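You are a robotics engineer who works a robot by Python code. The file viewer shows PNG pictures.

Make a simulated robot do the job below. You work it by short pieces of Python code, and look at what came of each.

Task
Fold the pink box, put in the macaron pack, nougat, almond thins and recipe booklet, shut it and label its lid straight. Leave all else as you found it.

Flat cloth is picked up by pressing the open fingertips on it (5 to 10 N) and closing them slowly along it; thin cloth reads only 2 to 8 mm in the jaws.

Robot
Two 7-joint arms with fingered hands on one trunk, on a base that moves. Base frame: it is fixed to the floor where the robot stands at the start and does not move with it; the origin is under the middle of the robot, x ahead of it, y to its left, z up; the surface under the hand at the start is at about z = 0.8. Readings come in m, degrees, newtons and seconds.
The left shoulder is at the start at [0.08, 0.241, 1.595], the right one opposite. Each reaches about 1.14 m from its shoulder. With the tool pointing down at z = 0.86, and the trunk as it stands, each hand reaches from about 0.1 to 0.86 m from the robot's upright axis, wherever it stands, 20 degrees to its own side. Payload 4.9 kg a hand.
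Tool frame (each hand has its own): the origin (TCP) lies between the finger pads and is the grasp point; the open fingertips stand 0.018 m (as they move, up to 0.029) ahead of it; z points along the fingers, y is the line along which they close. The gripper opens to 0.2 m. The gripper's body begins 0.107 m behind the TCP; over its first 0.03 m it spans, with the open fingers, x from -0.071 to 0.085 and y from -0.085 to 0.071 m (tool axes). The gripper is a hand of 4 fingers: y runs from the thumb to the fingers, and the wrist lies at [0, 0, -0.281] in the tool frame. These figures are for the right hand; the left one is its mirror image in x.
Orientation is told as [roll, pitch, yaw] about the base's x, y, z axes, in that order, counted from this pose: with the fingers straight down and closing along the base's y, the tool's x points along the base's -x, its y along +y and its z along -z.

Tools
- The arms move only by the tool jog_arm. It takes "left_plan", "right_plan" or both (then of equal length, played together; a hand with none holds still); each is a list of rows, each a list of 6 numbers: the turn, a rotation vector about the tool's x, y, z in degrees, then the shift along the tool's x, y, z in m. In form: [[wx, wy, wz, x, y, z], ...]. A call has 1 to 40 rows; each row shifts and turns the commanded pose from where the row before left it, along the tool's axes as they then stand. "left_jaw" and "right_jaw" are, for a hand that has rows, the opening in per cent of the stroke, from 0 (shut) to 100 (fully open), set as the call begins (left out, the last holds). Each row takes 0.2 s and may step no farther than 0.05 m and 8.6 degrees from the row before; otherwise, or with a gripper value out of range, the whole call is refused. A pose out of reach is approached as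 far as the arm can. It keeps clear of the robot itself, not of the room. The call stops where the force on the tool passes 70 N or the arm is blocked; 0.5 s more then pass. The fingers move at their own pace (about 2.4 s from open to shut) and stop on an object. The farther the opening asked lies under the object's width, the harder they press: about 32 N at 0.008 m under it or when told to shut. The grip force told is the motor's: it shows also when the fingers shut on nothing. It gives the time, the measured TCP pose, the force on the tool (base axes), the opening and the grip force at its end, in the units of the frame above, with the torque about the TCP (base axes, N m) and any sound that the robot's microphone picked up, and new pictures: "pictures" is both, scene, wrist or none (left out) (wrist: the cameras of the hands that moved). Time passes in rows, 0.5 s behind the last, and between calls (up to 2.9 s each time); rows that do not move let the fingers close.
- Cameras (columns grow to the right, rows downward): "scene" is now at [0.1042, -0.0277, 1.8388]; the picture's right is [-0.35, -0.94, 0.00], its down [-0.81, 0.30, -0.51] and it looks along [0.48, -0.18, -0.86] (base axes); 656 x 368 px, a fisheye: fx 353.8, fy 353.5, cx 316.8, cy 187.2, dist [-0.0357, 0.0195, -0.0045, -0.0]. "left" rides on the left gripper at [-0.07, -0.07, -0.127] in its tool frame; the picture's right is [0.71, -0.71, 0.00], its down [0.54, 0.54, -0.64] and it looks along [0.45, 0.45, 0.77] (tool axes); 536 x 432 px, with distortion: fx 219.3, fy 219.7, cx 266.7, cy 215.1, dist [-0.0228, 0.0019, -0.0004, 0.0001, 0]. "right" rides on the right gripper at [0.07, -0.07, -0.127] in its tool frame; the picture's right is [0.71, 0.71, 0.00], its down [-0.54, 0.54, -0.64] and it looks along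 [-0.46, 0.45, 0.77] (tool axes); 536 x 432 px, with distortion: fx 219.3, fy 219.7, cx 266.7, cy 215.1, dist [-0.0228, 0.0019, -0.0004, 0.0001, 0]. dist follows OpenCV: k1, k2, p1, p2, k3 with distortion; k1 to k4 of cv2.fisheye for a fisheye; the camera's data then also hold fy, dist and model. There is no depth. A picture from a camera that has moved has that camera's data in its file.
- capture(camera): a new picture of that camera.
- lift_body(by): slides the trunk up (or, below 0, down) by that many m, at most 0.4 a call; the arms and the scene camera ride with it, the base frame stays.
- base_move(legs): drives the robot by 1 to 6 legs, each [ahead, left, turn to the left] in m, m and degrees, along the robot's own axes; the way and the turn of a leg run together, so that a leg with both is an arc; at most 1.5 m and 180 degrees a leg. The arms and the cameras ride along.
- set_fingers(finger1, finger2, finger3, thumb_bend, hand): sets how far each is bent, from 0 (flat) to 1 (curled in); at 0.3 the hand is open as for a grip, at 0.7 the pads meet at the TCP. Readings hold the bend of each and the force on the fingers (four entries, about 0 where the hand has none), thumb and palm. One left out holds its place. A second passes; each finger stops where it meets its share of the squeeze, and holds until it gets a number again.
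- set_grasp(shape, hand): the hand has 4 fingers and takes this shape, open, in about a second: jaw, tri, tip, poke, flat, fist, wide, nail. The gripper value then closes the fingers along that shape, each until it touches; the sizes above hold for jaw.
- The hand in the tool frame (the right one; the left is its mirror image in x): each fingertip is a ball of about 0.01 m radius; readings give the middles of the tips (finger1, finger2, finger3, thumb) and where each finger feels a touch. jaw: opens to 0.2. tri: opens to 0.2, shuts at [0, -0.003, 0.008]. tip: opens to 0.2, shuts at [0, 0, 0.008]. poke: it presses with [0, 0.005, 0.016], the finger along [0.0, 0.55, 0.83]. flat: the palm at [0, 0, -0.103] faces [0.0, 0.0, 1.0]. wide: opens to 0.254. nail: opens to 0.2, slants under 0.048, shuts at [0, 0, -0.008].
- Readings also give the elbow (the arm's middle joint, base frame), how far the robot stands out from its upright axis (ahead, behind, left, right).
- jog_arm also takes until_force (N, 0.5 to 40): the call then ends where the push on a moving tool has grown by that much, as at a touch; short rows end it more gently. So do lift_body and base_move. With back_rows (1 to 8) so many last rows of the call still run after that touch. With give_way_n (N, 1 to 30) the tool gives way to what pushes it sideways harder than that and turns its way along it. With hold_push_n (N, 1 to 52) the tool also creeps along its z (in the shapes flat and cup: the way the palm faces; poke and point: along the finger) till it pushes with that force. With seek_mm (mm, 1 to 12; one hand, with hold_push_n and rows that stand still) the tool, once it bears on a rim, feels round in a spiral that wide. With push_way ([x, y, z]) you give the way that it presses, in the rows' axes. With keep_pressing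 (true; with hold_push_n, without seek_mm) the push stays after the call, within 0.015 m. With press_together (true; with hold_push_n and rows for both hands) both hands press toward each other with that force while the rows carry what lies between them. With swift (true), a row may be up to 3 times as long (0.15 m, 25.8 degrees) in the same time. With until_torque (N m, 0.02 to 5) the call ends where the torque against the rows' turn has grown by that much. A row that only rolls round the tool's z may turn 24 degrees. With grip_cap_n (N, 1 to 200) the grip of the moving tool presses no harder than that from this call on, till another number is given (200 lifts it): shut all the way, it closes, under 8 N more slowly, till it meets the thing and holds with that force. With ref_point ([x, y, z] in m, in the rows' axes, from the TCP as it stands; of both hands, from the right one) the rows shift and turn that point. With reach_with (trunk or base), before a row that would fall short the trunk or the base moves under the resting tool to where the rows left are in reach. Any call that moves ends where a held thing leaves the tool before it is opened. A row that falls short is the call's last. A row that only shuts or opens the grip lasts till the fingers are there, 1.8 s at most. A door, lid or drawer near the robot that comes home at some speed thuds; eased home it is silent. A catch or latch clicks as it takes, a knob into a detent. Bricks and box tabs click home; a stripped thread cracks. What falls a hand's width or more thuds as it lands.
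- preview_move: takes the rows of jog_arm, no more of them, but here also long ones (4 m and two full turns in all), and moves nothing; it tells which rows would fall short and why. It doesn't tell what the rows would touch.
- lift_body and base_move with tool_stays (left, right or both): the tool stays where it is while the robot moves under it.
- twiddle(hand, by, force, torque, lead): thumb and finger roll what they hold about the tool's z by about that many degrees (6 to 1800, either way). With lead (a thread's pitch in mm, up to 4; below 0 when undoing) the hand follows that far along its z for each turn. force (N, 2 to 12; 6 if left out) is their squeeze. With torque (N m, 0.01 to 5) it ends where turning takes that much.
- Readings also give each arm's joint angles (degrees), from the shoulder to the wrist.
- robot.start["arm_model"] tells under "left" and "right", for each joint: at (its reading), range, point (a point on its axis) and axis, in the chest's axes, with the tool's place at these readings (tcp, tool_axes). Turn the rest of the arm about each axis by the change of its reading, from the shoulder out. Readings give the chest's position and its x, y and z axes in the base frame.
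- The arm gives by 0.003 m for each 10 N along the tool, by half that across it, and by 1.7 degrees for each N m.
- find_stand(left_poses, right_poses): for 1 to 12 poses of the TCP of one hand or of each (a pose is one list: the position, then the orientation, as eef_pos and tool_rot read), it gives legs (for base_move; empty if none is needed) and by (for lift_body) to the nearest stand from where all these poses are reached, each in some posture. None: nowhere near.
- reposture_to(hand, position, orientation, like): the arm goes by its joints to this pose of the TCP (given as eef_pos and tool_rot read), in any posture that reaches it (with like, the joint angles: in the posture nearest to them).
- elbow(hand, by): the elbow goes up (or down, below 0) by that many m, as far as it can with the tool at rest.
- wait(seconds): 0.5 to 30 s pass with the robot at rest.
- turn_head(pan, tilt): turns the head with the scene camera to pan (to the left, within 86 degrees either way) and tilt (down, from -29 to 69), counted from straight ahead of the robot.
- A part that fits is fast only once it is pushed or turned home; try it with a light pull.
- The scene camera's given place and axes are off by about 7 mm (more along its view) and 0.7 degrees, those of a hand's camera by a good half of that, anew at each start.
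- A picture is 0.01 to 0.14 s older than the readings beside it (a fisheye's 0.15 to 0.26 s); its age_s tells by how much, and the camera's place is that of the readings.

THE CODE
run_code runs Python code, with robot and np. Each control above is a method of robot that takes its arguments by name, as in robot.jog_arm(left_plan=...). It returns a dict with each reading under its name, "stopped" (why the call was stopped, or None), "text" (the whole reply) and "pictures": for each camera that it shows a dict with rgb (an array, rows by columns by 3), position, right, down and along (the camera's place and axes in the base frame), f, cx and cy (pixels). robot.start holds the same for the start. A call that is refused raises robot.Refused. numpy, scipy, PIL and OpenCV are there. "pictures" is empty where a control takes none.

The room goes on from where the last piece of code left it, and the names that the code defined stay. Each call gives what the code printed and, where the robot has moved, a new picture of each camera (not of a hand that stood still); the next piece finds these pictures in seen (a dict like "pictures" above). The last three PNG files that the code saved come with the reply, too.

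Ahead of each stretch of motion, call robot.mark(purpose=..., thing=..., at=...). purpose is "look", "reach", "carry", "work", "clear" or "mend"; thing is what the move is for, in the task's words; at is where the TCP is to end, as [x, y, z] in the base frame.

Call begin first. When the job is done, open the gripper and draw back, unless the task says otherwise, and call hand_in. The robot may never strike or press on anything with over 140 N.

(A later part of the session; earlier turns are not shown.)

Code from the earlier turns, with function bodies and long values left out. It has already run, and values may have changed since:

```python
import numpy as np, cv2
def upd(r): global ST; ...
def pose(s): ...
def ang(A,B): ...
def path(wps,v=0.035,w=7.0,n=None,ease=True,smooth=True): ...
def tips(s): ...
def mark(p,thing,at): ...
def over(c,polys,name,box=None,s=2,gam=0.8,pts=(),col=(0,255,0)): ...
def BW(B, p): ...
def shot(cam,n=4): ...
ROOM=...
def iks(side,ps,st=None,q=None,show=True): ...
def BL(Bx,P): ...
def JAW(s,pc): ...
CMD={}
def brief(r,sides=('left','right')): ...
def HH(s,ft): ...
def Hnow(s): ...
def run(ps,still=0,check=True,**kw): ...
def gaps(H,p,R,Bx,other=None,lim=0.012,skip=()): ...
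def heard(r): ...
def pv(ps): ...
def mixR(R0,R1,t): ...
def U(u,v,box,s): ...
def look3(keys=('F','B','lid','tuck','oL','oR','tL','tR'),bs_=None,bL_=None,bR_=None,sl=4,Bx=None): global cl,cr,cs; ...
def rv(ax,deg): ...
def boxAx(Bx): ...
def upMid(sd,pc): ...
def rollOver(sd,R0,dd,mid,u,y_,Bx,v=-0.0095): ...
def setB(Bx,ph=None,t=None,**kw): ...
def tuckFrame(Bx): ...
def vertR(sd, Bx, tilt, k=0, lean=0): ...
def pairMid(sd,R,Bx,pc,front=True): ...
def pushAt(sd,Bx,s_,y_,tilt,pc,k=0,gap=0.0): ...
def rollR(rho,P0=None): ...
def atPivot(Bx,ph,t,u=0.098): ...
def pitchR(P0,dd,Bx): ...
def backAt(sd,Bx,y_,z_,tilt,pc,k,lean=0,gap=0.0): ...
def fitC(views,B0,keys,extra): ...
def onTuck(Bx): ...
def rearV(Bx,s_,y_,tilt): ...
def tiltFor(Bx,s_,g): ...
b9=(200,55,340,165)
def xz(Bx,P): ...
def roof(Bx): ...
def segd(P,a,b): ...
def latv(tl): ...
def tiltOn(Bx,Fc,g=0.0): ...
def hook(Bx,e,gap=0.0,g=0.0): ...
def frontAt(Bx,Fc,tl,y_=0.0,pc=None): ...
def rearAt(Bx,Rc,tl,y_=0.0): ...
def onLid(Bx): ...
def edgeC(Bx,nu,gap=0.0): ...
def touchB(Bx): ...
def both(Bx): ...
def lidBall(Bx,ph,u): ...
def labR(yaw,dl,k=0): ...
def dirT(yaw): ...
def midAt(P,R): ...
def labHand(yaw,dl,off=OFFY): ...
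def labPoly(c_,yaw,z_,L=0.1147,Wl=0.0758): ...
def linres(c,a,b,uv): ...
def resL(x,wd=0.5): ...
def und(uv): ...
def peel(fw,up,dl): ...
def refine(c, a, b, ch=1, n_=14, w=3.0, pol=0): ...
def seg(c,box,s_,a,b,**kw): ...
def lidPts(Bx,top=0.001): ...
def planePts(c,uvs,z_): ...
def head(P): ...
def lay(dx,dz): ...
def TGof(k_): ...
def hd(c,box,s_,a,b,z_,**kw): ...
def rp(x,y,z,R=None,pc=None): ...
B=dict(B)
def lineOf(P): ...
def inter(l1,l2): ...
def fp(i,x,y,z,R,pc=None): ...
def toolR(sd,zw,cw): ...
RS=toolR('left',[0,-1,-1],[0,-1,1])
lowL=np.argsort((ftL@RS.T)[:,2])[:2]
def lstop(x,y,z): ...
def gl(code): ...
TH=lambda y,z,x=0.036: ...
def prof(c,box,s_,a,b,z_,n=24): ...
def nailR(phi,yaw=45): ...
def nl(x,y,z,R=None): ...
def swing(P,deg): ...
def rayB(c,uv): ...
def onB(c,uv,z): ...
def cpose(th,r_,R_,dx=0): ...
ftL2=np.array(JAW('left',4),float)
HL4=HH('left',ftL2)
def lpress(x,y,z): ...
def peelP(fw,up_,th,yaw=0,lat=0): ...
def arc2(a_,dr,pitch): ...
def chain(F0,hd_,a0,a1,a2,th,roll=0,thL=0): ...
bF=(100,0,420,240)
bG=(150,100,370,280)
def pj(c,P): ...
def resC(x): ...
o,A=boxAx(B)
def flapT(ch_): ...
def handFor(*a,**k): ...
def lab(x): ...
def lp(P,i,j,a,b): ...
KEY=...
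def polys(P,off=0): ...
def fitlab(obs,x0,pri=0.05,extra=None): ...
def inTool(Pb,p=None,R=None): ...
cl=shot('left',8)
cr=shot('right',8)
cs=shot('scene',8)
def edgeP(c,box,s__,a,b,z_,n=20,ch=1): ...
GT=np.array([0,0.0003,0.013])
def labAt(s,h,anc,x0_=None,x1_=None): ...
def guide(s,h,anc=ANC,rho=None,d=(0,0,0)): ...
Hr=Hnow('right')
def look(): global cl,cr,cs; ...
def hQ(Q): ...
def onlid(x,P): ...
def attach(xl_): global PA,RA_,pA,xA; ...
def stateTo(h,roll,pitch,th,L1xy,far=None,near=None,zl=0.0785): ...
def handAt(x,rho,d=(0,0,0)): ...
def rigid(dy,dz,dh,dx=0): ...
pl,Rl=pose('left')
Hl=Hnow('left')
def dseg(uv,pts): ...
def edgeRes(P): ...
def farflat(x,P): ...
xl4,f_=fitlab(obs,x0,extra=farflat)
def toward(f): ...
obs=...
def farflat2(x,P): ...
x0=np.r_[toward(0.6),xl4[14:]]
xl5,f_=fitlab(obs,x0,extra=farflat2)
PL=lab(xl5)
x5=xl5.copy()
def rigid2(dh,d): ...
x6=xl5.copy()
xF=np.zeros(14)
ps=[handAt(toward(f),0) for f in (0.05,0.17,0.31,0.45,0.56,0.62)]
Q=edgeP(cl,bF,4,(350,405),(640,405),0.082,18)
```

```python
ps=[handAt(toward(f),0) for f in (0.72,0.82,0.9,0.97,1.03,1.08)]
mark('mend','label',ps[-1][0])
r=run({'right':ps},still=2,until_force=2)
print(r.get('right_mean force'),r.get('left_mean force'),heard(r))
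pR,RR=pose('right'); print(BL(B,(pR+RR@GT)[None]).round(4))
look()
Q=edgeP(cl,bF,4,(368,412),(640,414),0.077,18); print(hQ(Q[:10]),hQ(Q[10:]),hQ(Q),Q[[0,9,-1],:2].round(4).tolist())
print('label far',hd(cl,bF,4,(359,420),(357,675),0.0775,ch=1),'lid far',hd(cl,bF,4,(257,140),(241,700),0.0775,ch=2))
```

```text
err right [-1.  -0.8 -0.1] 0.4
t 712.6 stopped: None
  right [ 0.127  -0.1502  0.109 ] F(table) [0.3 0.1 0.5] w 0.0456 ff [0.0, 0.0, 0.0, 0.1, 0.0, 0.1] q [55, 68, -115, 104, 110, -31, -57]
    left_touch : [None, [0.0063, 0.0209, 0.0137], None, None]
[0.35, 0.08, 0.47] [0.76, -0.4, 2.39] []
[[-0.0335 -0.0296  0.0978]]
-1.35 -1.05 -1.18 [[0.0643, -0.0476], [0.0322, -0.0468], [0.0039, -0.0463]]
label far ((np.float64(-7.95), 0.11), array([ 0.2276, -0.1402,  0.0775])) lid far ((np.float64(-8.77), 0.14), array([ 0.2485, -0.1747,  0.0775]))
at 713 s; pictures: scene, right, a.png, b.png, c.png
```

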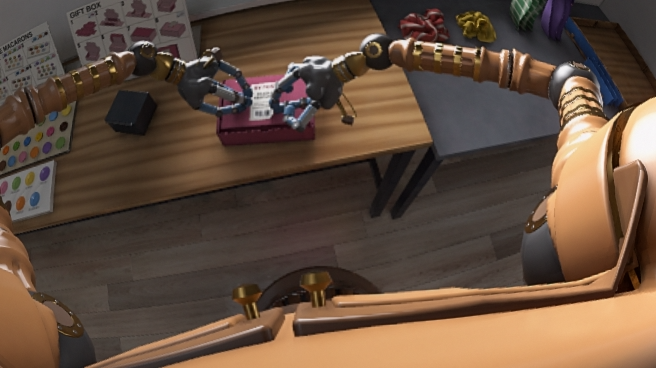

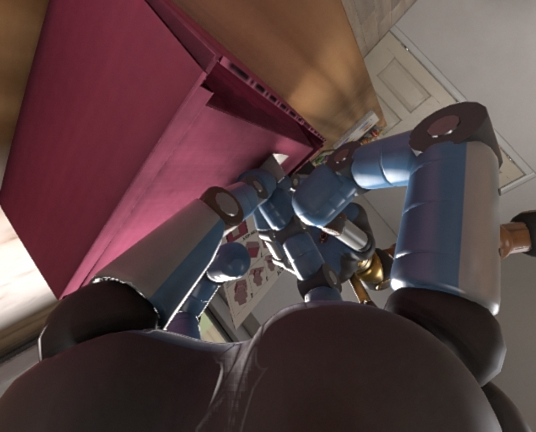

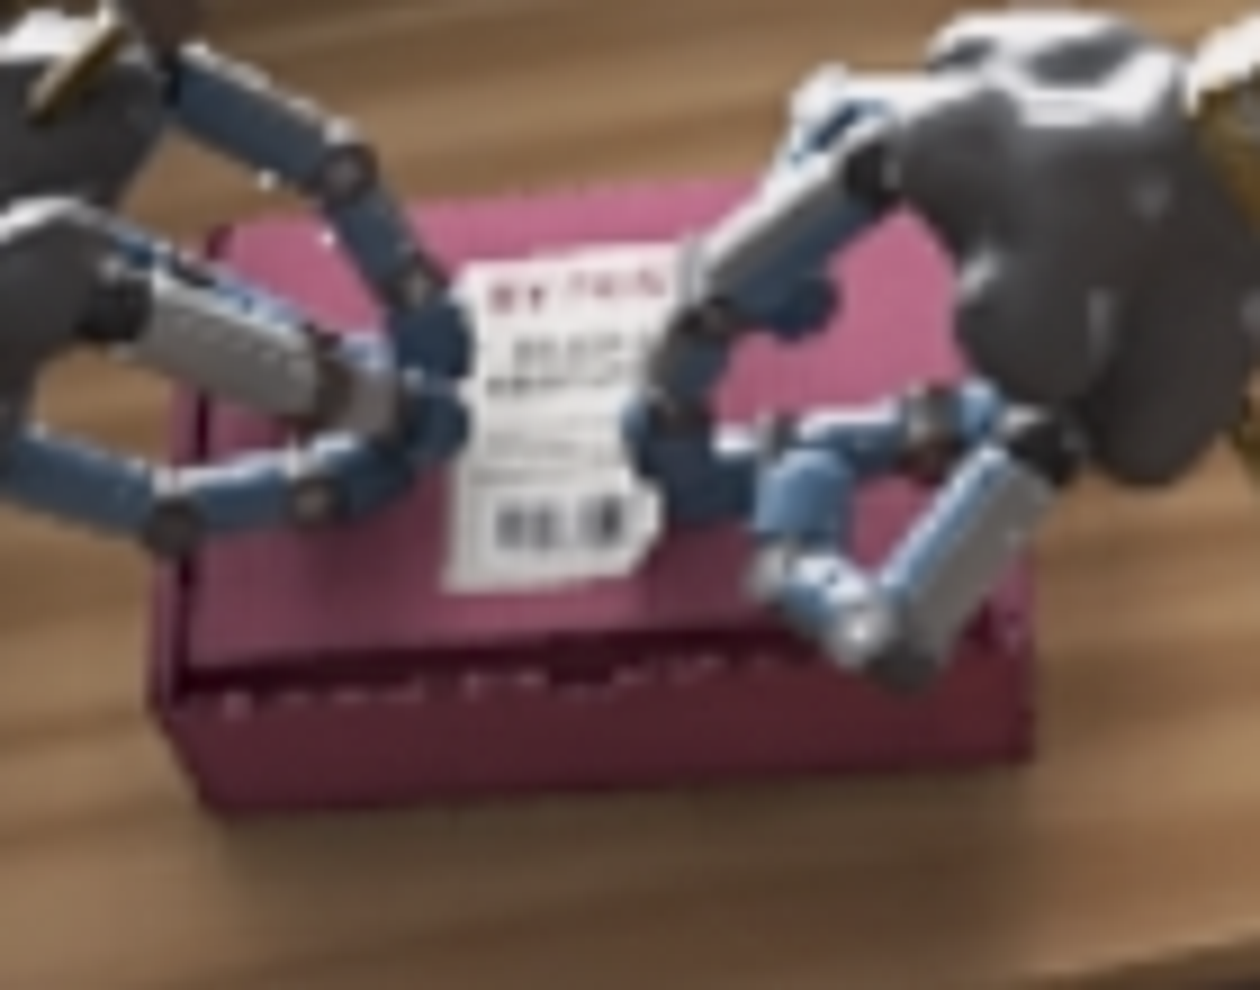

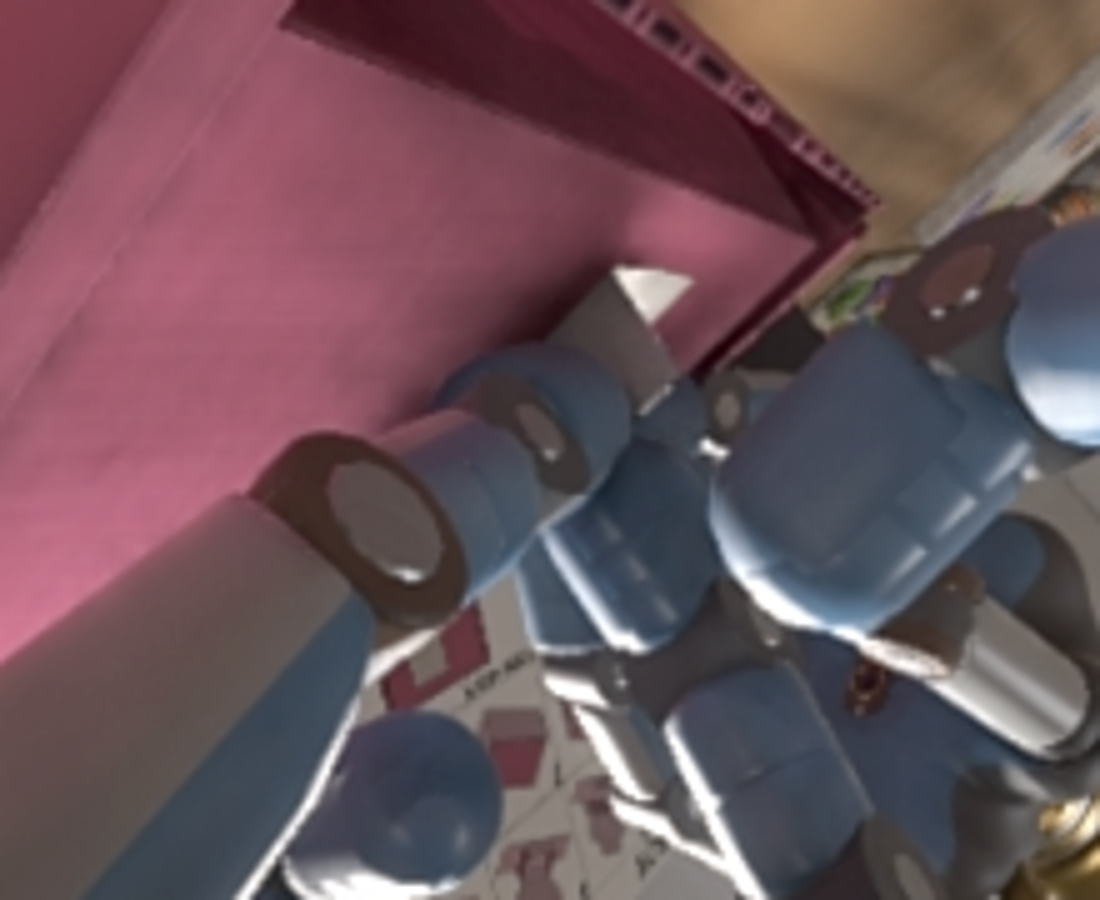

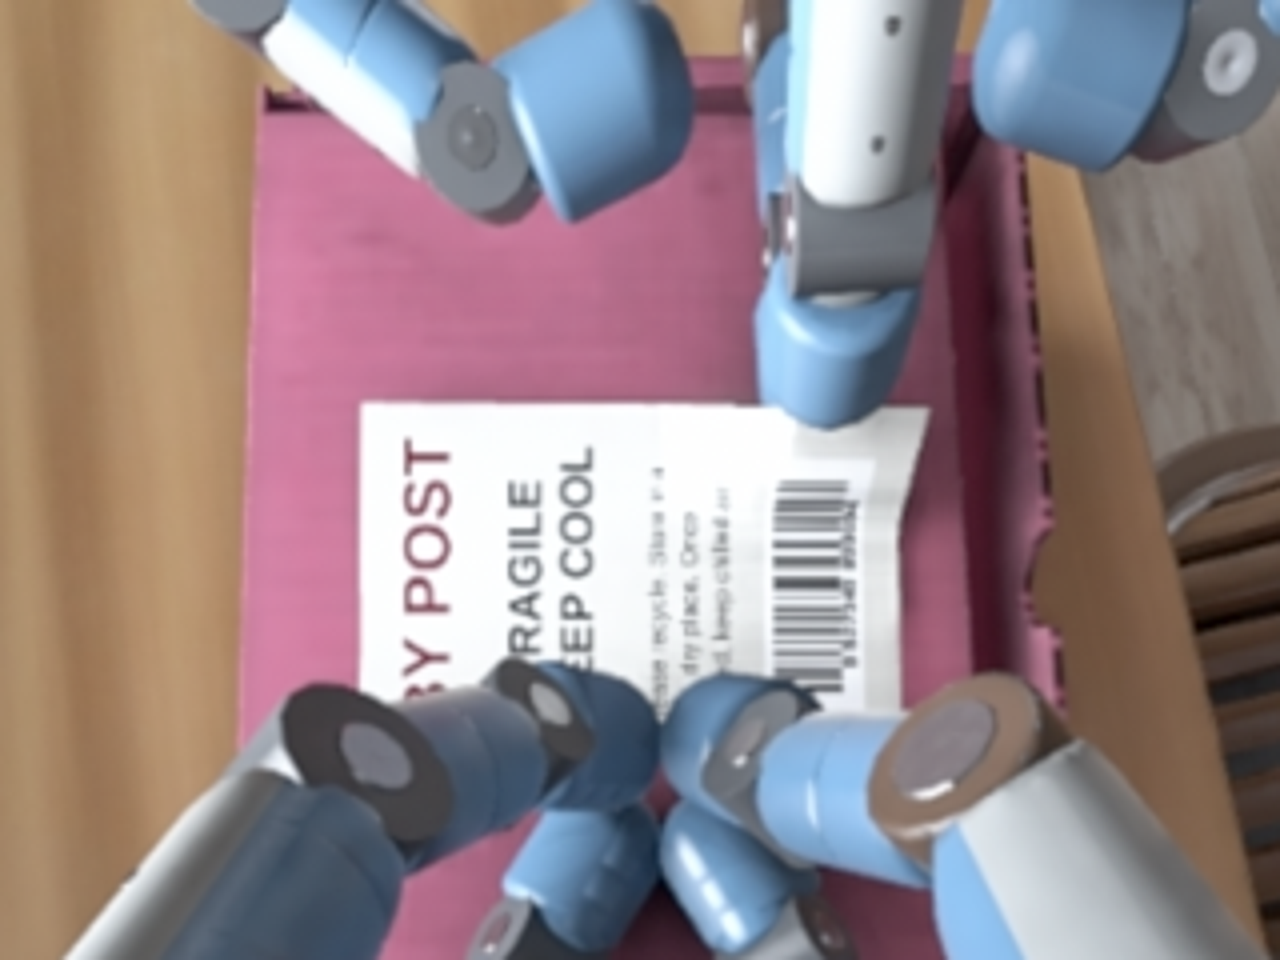

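```python
CMD.clear(); pl,Rl=pose('left'); print(BL(B,(pl+Rl@ftL2[lowL].mean(0))[None]).round(4), ang(Rl,RS))
wl=[(pl,Rl),lpress(0.0005,0.054,0.0915),lpress(0.008,0.032,0.097),lpress(0.017,0.004,0.097),lpress(0.018,-0.001,0.0925)]
psL=path(wl,0.012,5)
pr_,Rr_=pose('right'); Hr=Hnow('right')
print(len(psL),pv({'left':psL}),[gaps(HL4,*a_,None,(Hr,pr_,Rr_),0.04) for a_ in psL])
psL+=[lpress(0.018,-0.001,z) for z in (0.0905,0.089,0.0875,0.086,0.0845,0.083)]
mark('work','label',psL[-2][0])
r=run({'left':psL},until_force=4.5)
brief(r,('right',)); print(BL(B,tips('left')).round(4))
```

```text
[[-0.0006  0.0548  0.0852]] 0.3685586394549406
8 every row is in reach [{}, {}, {}, {'hand:th': 35}, {'hand:th': 29}, {'hand:f3': 35, 'hand:th': 25}, {'hand:f1': 34, 'hand:f3': 31, 'hand:th': 22}, {'hand:f1': 32, 'hand:f3': 29, 'hand:th': 21}]
t 717.2 stopped: stopped in row 14 (left hand): the force on the tool changed by as much as was asked; the commanded pose now lies on the row's line, as far along as the tool got
  left [ 0.1838 -0.1217  0.1016] F(table) [-1.1 -0.4  3.5] w 0.0076 ff [0.0, 2.4, 1.2, 0.0, 0.0, 0.0] q [39, 80, -117, 89, 131, -39, 56]
    left_touch : [None, [0.0049, 0.0185, 0.0129], [0.0179, 0.004, 0.0126], None]
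t 717.2 stopped: stopped in row 14 (left hand): the force on the tool changed by as much as was asked; the commanded pose now lies on the row's line, as far along as the tool got
  right [ 0.1272 -0.15    0.1079] F(table) [ 1.7 -0.  -1.6] w 0.0456 ff [0.0, 0.1, 0.0, 0.0, 0.0, 0.1] q [55, 68, -115, 104, 110, -31, -57]
    left_touch : [None, [0.0049, 0.0185, 0.0129], [0.0179, 0.004, 0.0126], None]
[[ 0.0284 -0.016   0.0985]
 [ 0.0276 -0.0025  0.0859]
 [ 0.0086 -0.0035  0.0863]
 [ 0.0085 -0.0165  0.0987]]
at 717 s; pictures: scene, left
```

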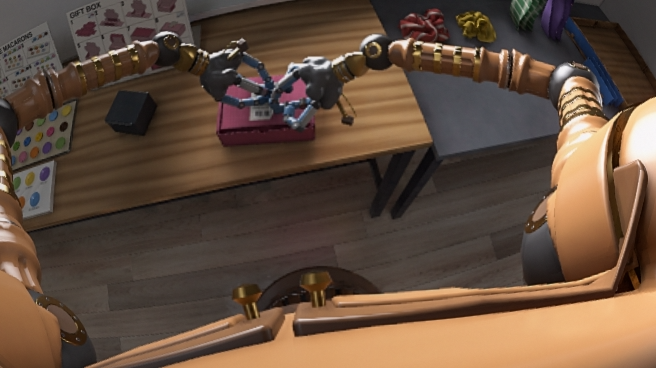

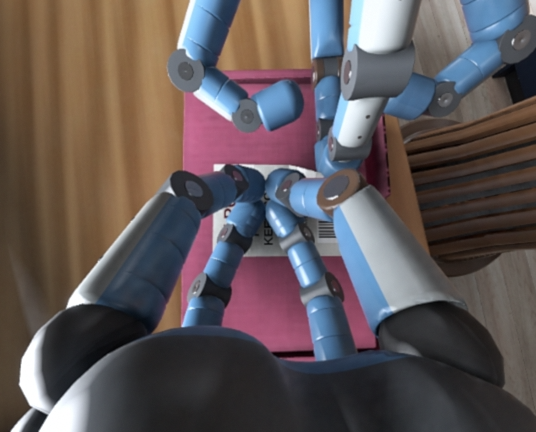

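```python
pL_,RL_=pose('left')
r=upd(robot.jog_arm(left_plan=[[0.]*6]*3,hold_push_n=7,push_way=list(RL_.T@np.array([0,0,-1.])),keep_pressing=True))
brief(r,('left','right')); print(r.get('left_mean force'),r.get('right_mean force'))
mark('clear','label',pose('right')[0])
r=upd(robot.set_fingers(finger2=0.55,hand='right')); print(r['right_fingertips'],r['right_bend'],r['right_finger forces'])
r=upd(robot.wait(seconds=0.8)); brief(r,('left','right')); print(r['right_fingertips'],r['right_bend'],r.get('right_mean force'),r.get('left_mean force'))
print(BL(B,tips('right')).round(4)); print(BL(B,tips('left')).round(4))
cl=shot('left',8); cr=shot('right',8); cs=shot('scene',8)
bH=(160,60,420,270)
_=over(cs,[],'a.png',b9,9); _=over(cr,[],'b.png',bG,5); _=over(cl,[],'c.png',bH,5)
```

```text
t 718.4 stopped: None
  left [ 0.1834 -0.1219  0.1013] F(table) [0.1 0.3 5.6] w 0.0076 ff [0.0, 4.2, 3.4, 0.0, 0.0, 0.0] q [39, 80, -117, 89, 130, -39, 56]
  right [ 0.127  -0.1499  0.1079] F(table) [ 1.   0.4 -1.5] w 0.0456 ff [0.0, 0.0, 0.0, 0.0, 0.1, 0.0] q [55, 68, -115, 104, 110, -31, -57]
    left_still pressing with : 7
    left_touch : [None, [0.005, 0.0191, 0.0132], [0.0194, 0.005, 0.013], None]
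[0.18, 0.23, 5.59] [1.05, 0.21, -1.47]
[[0.0341, 0.0003, -0.0381], [-0.0007, 0.0214, 0.0045], [-0.0348, -0.0005, -0.0381], [-0.0004, -0.0028, 0.009]] [0.75, 0.67, 0.75, 0.81] [0.0, 0.0, 0.0, 0.1, 0.7, 0.0]
t 720.4 stopped: None
  left [ 0.1834 -0.1221  0.102 ] F(table) [-0.5 -0.2  7.5] w 0.0081 ff [0.1, 4.8, 2.3, 0.1, 0.0, 0.0] q [39, 80, -117, 89, 131, -40, 56]
  right [ 0.1269 -0.1509  0.1085] F(table) [ 1.4 -0.3 -2. ] w 0.0435 ff [0.0, 0.0, 0.1, 0.0, 0.4, 0.0] q [55, 68, -115, 104, 110, -31, -57]
    left_still pressing with : 7
    left_touch : [None, [0.0058, 0.02, 0.014], [0.0202, 0.0062, 0.0138], [-0.0011, -0.0634, -0.0389]]
    right_touch : [None, [-0.0053, 0.0628, -0.0047], None, [-0.0019, 0.0044, 0.0154]]
[[0.0341, 0.0003, -0.0381], [0.0008, 0.0371, 0.0066], [-0.0348, -0.0005, -0.0381], [0.0001, -0.0027, 0.0086]] [0.75, 0.6, 0.75, 0.81] [1.31, -0.53, -2.03] [-0.49, -0.09, 7.53]
[[-0.0637 -0.0736  0.1286]
 [-0.0331 -0.0143  0.1311]
 [ 0.005  -0.0707  0.124 ]
 [-0.0333 -0.0356  0.0974]]
[[ 0.0285 -0.0159  0.0999]
 [ 0.0282 -0.0028  0.0861]
 [ 0.0084 -0.0022  0.0851]
 [ 0.0084 -0.0167  0.0993]]
at 720 s; pictures: scene, a.png, b.png, c.png
```

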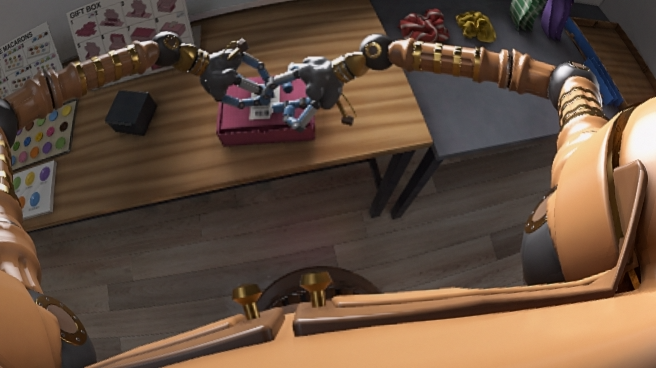

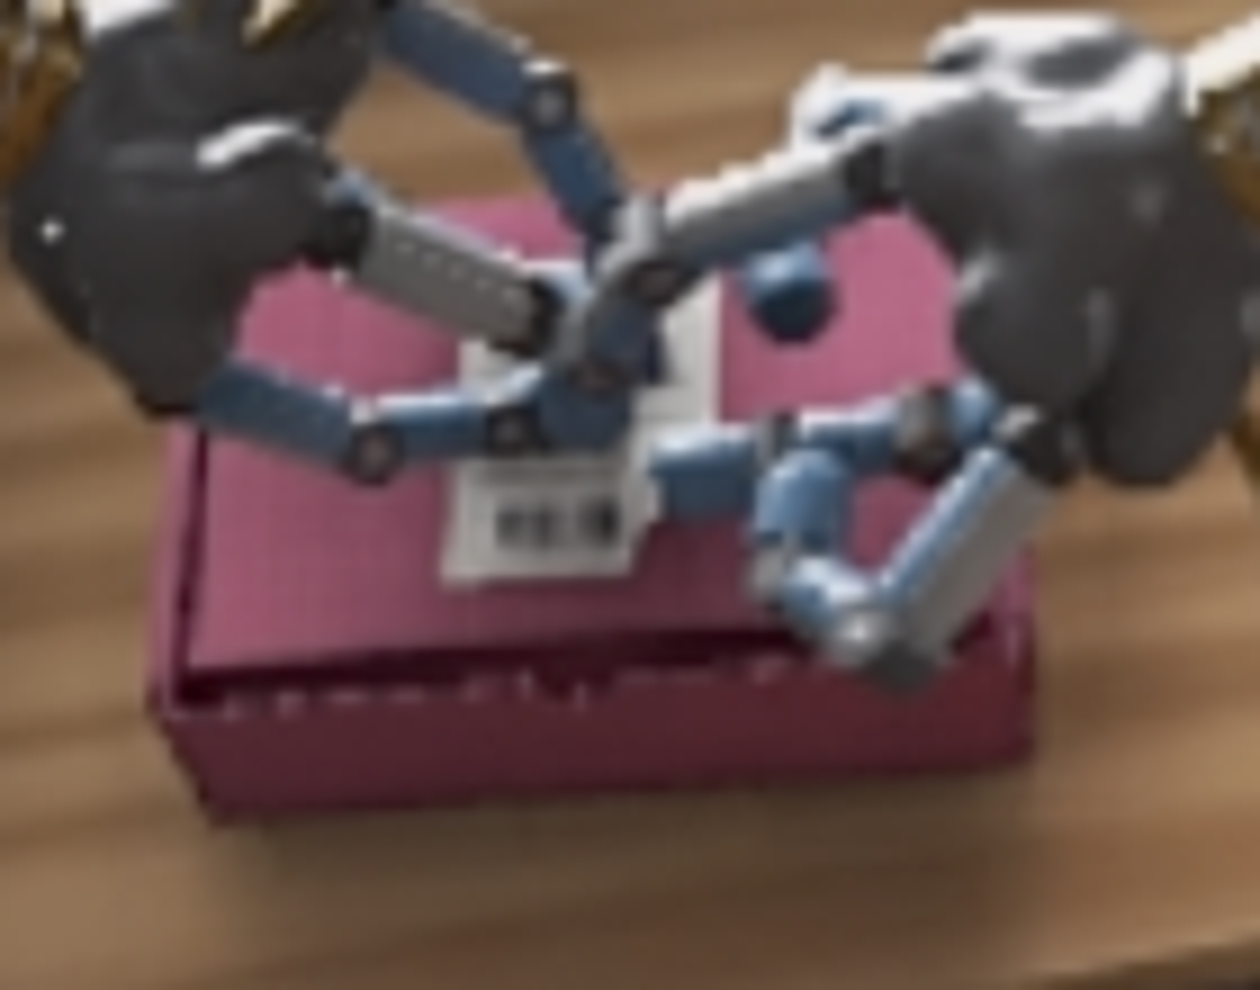

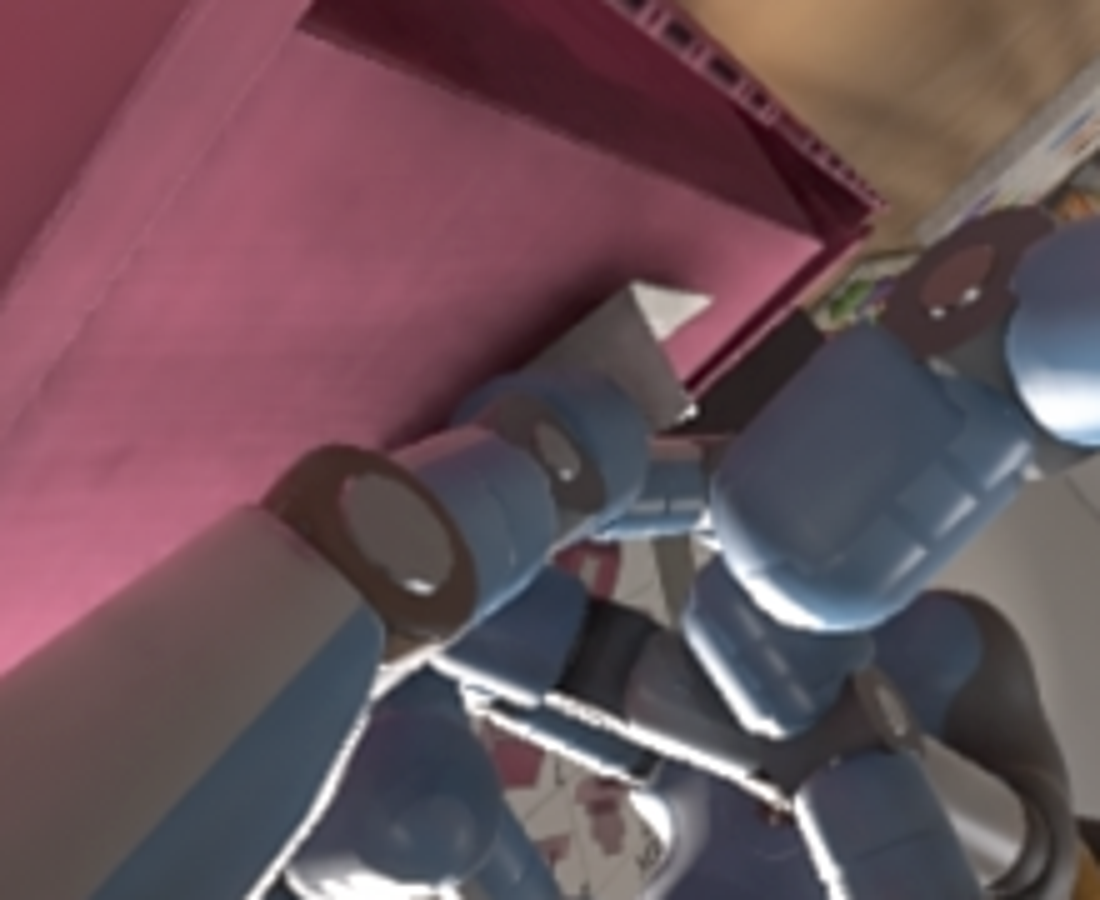

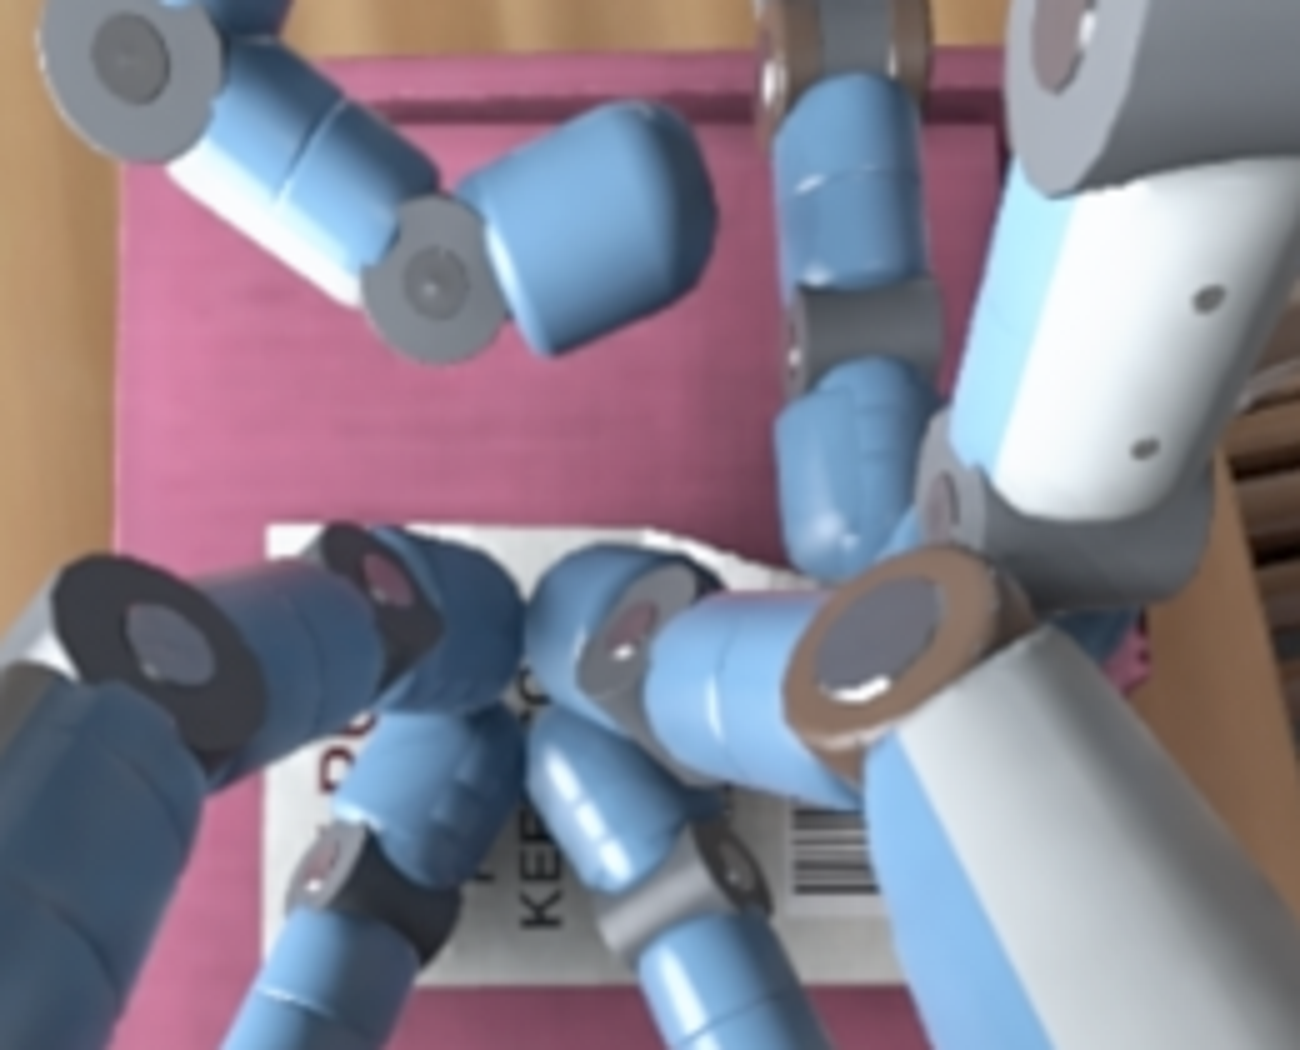

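```python
CMD.pop('right',None); pR,RR=pose('right'); Hr=Hnow('right'); pl,Rl=pose('left'); Hl=Hnow('left')
dd=[(0.001,0.0015),(0.002,0.003),(0.0035,0.0045),(0.0055,0.0055),(0.0075,0.0063),(0.0095,0.007),(0.012,0.0075),(0.0145,0.008),(0.017,0.008),(0.020,0.008)]
ps=[(pR+A@np.array([0.0005,-a,-b]),RR) for a,b in dd]
print([gaps(Hr,*p_,B,(Hl,pl,Rl),0.012) for p_ in ps[::3]], pv({'right':ps}))
mark('clear','label',ps[-1][0])
r=run({'right':ps},still=2,until_force=5.5)
brief(r,('left',)); print(r['right_fingertips'],r.get('right_touch'),r.get('right_mean force'),r.get('left_mean force'),heard(r))
print(BL(B,tips('right')).round(4))
cl=shot('left',8); cr=shot('right',8); cs=shot('scene',8)
_=over(cs,[],'a.png',b9,9); _=over(cr,[],'b.png',bG,5); _=over(cl,[],'c.png',bH,5)
```

```text
[{'lid:th': 7, 'hand:f2': 5}, {'lid:th': 3, 'hand:f2': 8}, {'lid:th': 1, 'eFR:th': 11, 'oR:th': 12, 'tR:th': 11, 'iR:th': 11, 'wR:th': 12, 'hand:f2': 12}, {'lid:th': 1, 'eFR:th': 9, 'oR:th': 11, 'tR:th': 9, 'iR:th': 9, 'wR:th': 10}] every row is in reach
  err right [-0.   1.9 -0.1] 0.0
t 723.1 stopped: None
  right [ 0.1242 -0.1689  0.1004] F(table) [-0.   0.1 -0.1] w 0.042 ff [0.1, 0.0, 0.0, 0.1, 0.0, 0.1] q [58, 67, -115, 104, 110, -33, -60]
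    left_still pressing with : 7
    left_touch : [None, [0.0062, 0.0211, 0.0145], [0.0217, 0.0056, 0.0139], None]
t 723.1 stopped: None
  left [ 0.1821 -0.1226  0.1022] F(table) [-0.4 -0.1  7. ] w 0.0095 ff [0.0, 4.6, 1.0, 0.1, 0.0, 0.0] q [39, 80, -117, 89, 130, -39, 57]
    left_still pressing with : 7
    left_touch : [None, [0.0062, 0.0211, 0.0145], [0.0217, 0.0056, 0.0139], None]
[[0.0341, 0.0003, -0.0381], [0.0009, 0.0471, 0.0077], [-0.0348, -0.0005, -0.0381], [-0.0001, 0.0006, 0.0074]] None [-0.02, 0.12, -0.07] [-0.43, 0.03, 6.99] []
[[-0.0636 -0.0918  0.1205]
 [-0.0329 -0.0258  0.1305]
 [ 0.0051 -0.0889  0.1159]
 [-0.0328 -0.0528  0.0926]]
at 723 s; pictures: scene, right, a.png, b.png, c.png
```

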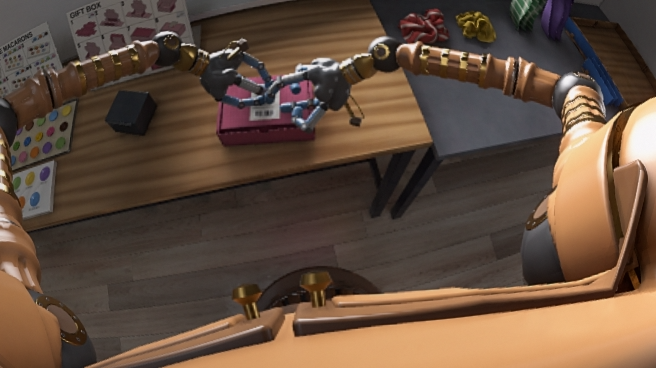

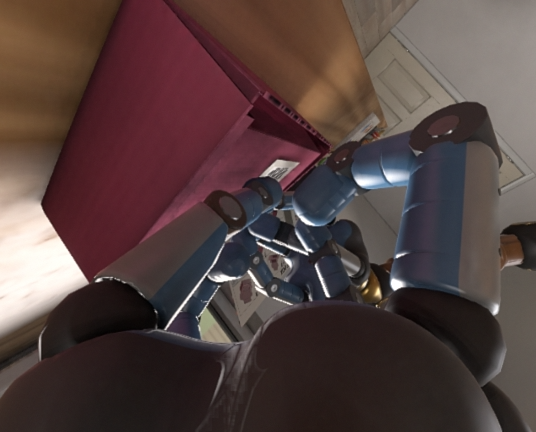

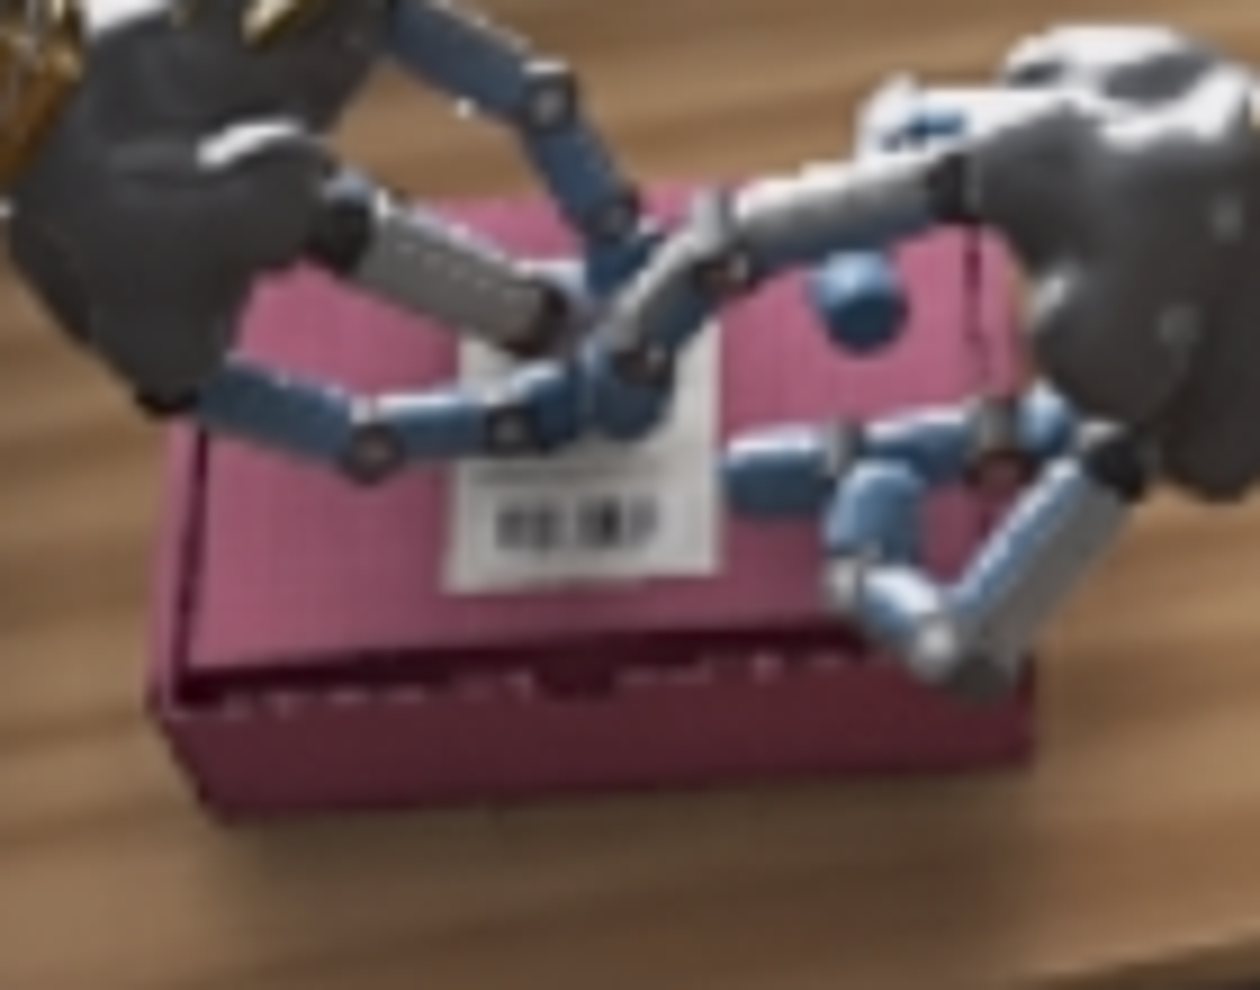

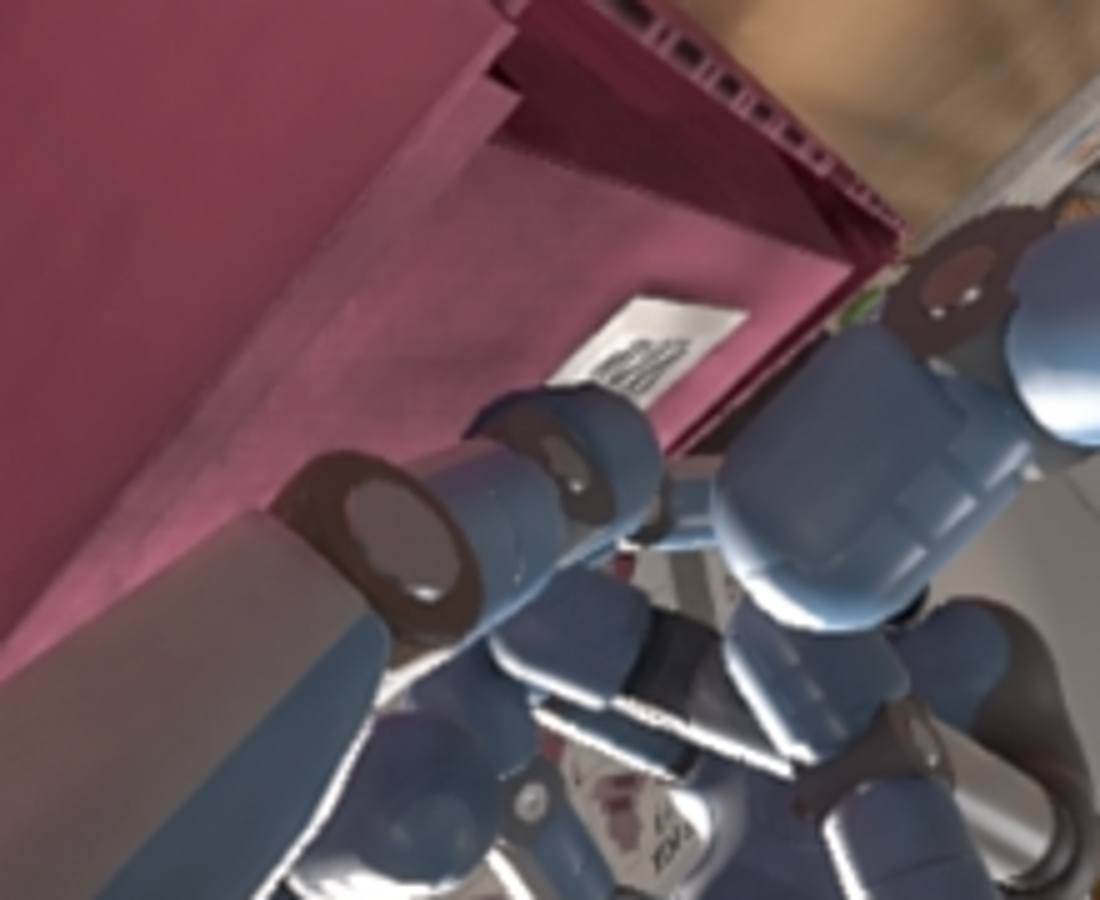

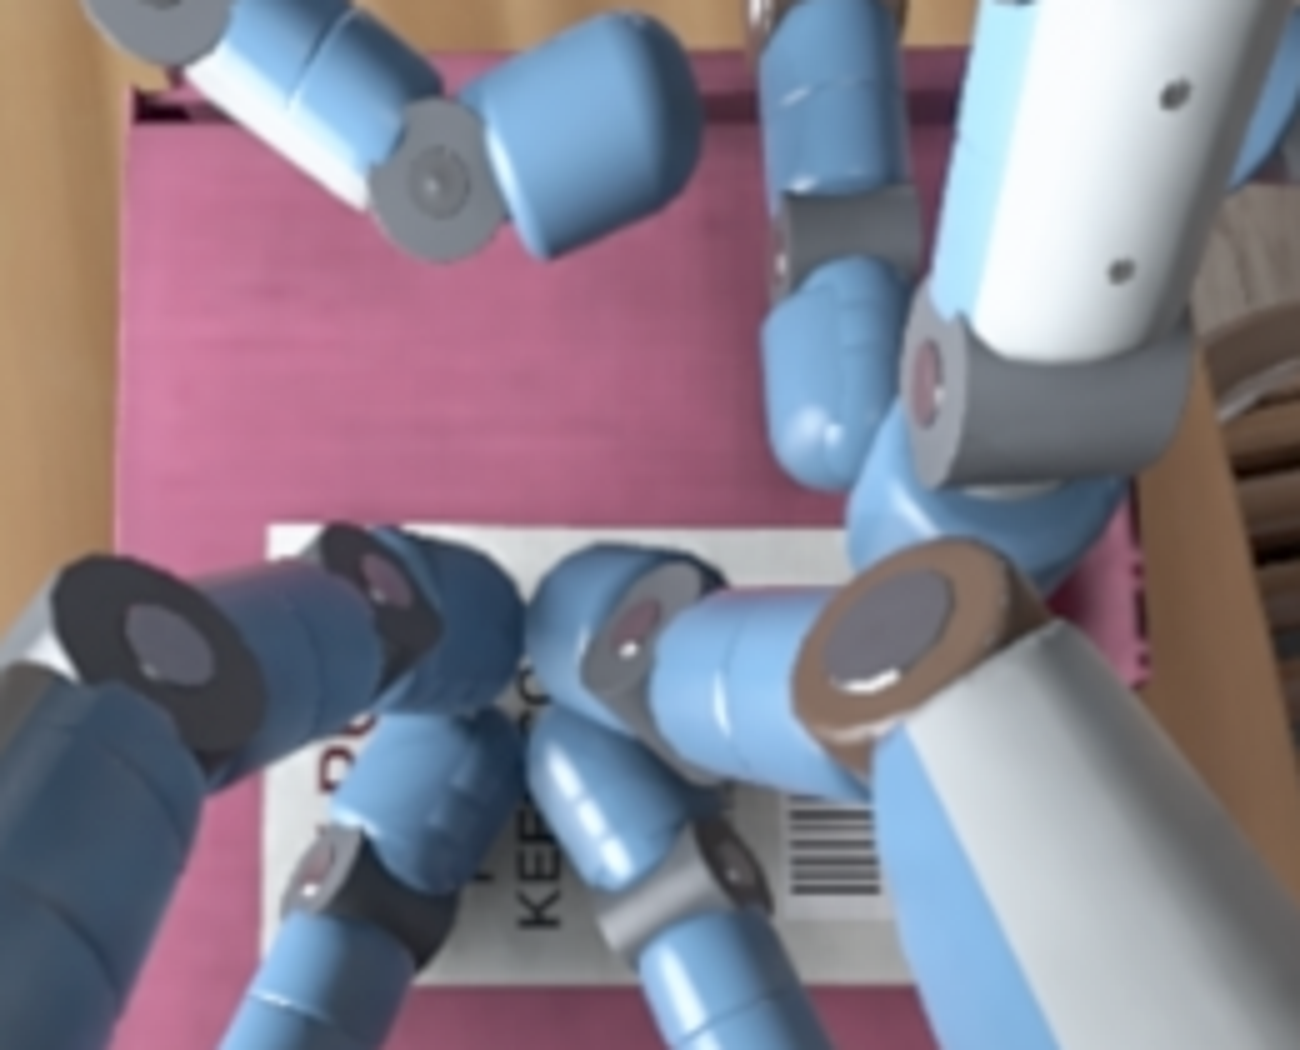

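```python
CMD.pop('right',None); pR,RR=pose('right'); Hr=Hnow('right'); pl,Rl=pose('left'); Hl=Hnow('left')
print(ROOM)
Rend=rv(A[:,0],-22)@RR
print((A.T@Rend[:,2]).round(2))
pend=BW(B,[-0.03,-0.26,0.24]).ravel()
wr=[(pR,RR),(pR+A@np.array([0,-0.025,0.022]),RR),(pR+A@np.array([0,-0.10,0.08]),mixR(RR,Rend,0.5)),(pend,Rend)]
psR=path(wr,0.032,6); print(len(psR),pv({'right':psR})); _=iks('right',psR)
print([gaps(Hr,*p_,B,(Hl,pl,Rl),0.02) for p_ in psR])
HO=HH('right',JAW('right',100)); print(gaps(HO,pend,Rend,B,(Hl,pl,Rl),0.08))
```

```text
{'table': ((-0.004, -1.3, -0.035), (0.7, 1.5, 0.0025)), 'disp': ((0.2, 0.213, 0), (0.348, 0.364, 0.076)), 'card': ((0.435, 0.07, 0), (0.6, 0.5, 0.3)), 'sill': ((0.603, -1.2, 0.04), (0.8, 0.2, 0.075)), 'label': ((0.177, 0.24, 0.07), (0.316, 0.36, 0.078))}
[-0.07  0.54 -0.84]
10 every row is in reach
right ik [  69.   95. -109.  117.  115.  -48.  -49.] err 0.0002
[{'lid:th': 13, 'eFR:th': 18, 'oR:th': 19, 'tR:th': 19, 'iR:th': 19, 'wR:th': 20, 'hand:f2': 16}, {}, {}, {}, {}, {}, {}, {}, {}, {}]
{}
at 723 s; pictures: scene
```

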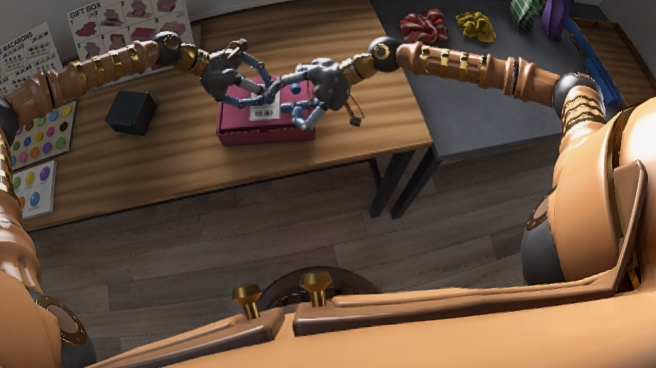

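```python
mark('clear','label',psR[-1][0])
r=run({'right':psR})
r=upd(robot.set_grasp(shape='jaw',hand='right')); brief(r,('right','left')); print(r['right_fingertips'],r['right_shape'])
cl=shot('left',8); cr=shot('right',8); cs=shot('scene',8)
_=over(cs,[],'a.png',b9,9); _=over(cr,[],'b.png',(0,0,536,432),2); _=over(cl,[],'c.png',bH,5)
```

```text
err right [ 2.6 -1.6 -3.3] 0.1
t 726.2 stopped: None
  right [ 0.0966 -0.369   0.2407] F(table) [-0.2 -0.1  0.3] w 0.042 ff [0.0, 0.1, 0.0, 0.1, 0.0, 0.0] q [70, 96, -109, 118, 115, -48, -49]
    left_still pressing with : 7
    left_touch : [None, [0.0059, 0.0207, 0.0145], None, None]
t 727.1 stopped: None
  right [ 0.0966 -0.369   0.2407] F(table) [-0.1 -0.1 -0.6] w 0.1899 ff [0.0, 0.0, 0.0, 0.0, 0.1, 0.1] q [70, 96, -109, 118, 115, -48, -49]
  left [ 0.182  -0.1224  0.1021] F(table) [0.2 1.6 7.7] w 0.0089 ff [0.0, 7.8, 0.0, 0.1, 0.0, 0.1] q [39, 81, -117, 90, 130, -39, 58]
    left_still pressing with : 7
    left_touch : [None, [0.0053, 0.0215, 0.0132], None, None]
[[0.1078, 0.0003, 0.0089], [0.0, 0.1088, 0.0088], [-0.1066, -0.0001, 0.0089], [-0.0002, -0.1052, 0.0097]] jaw
at 727 s; pictures: scene, right, a.png, b.png, c.png
```

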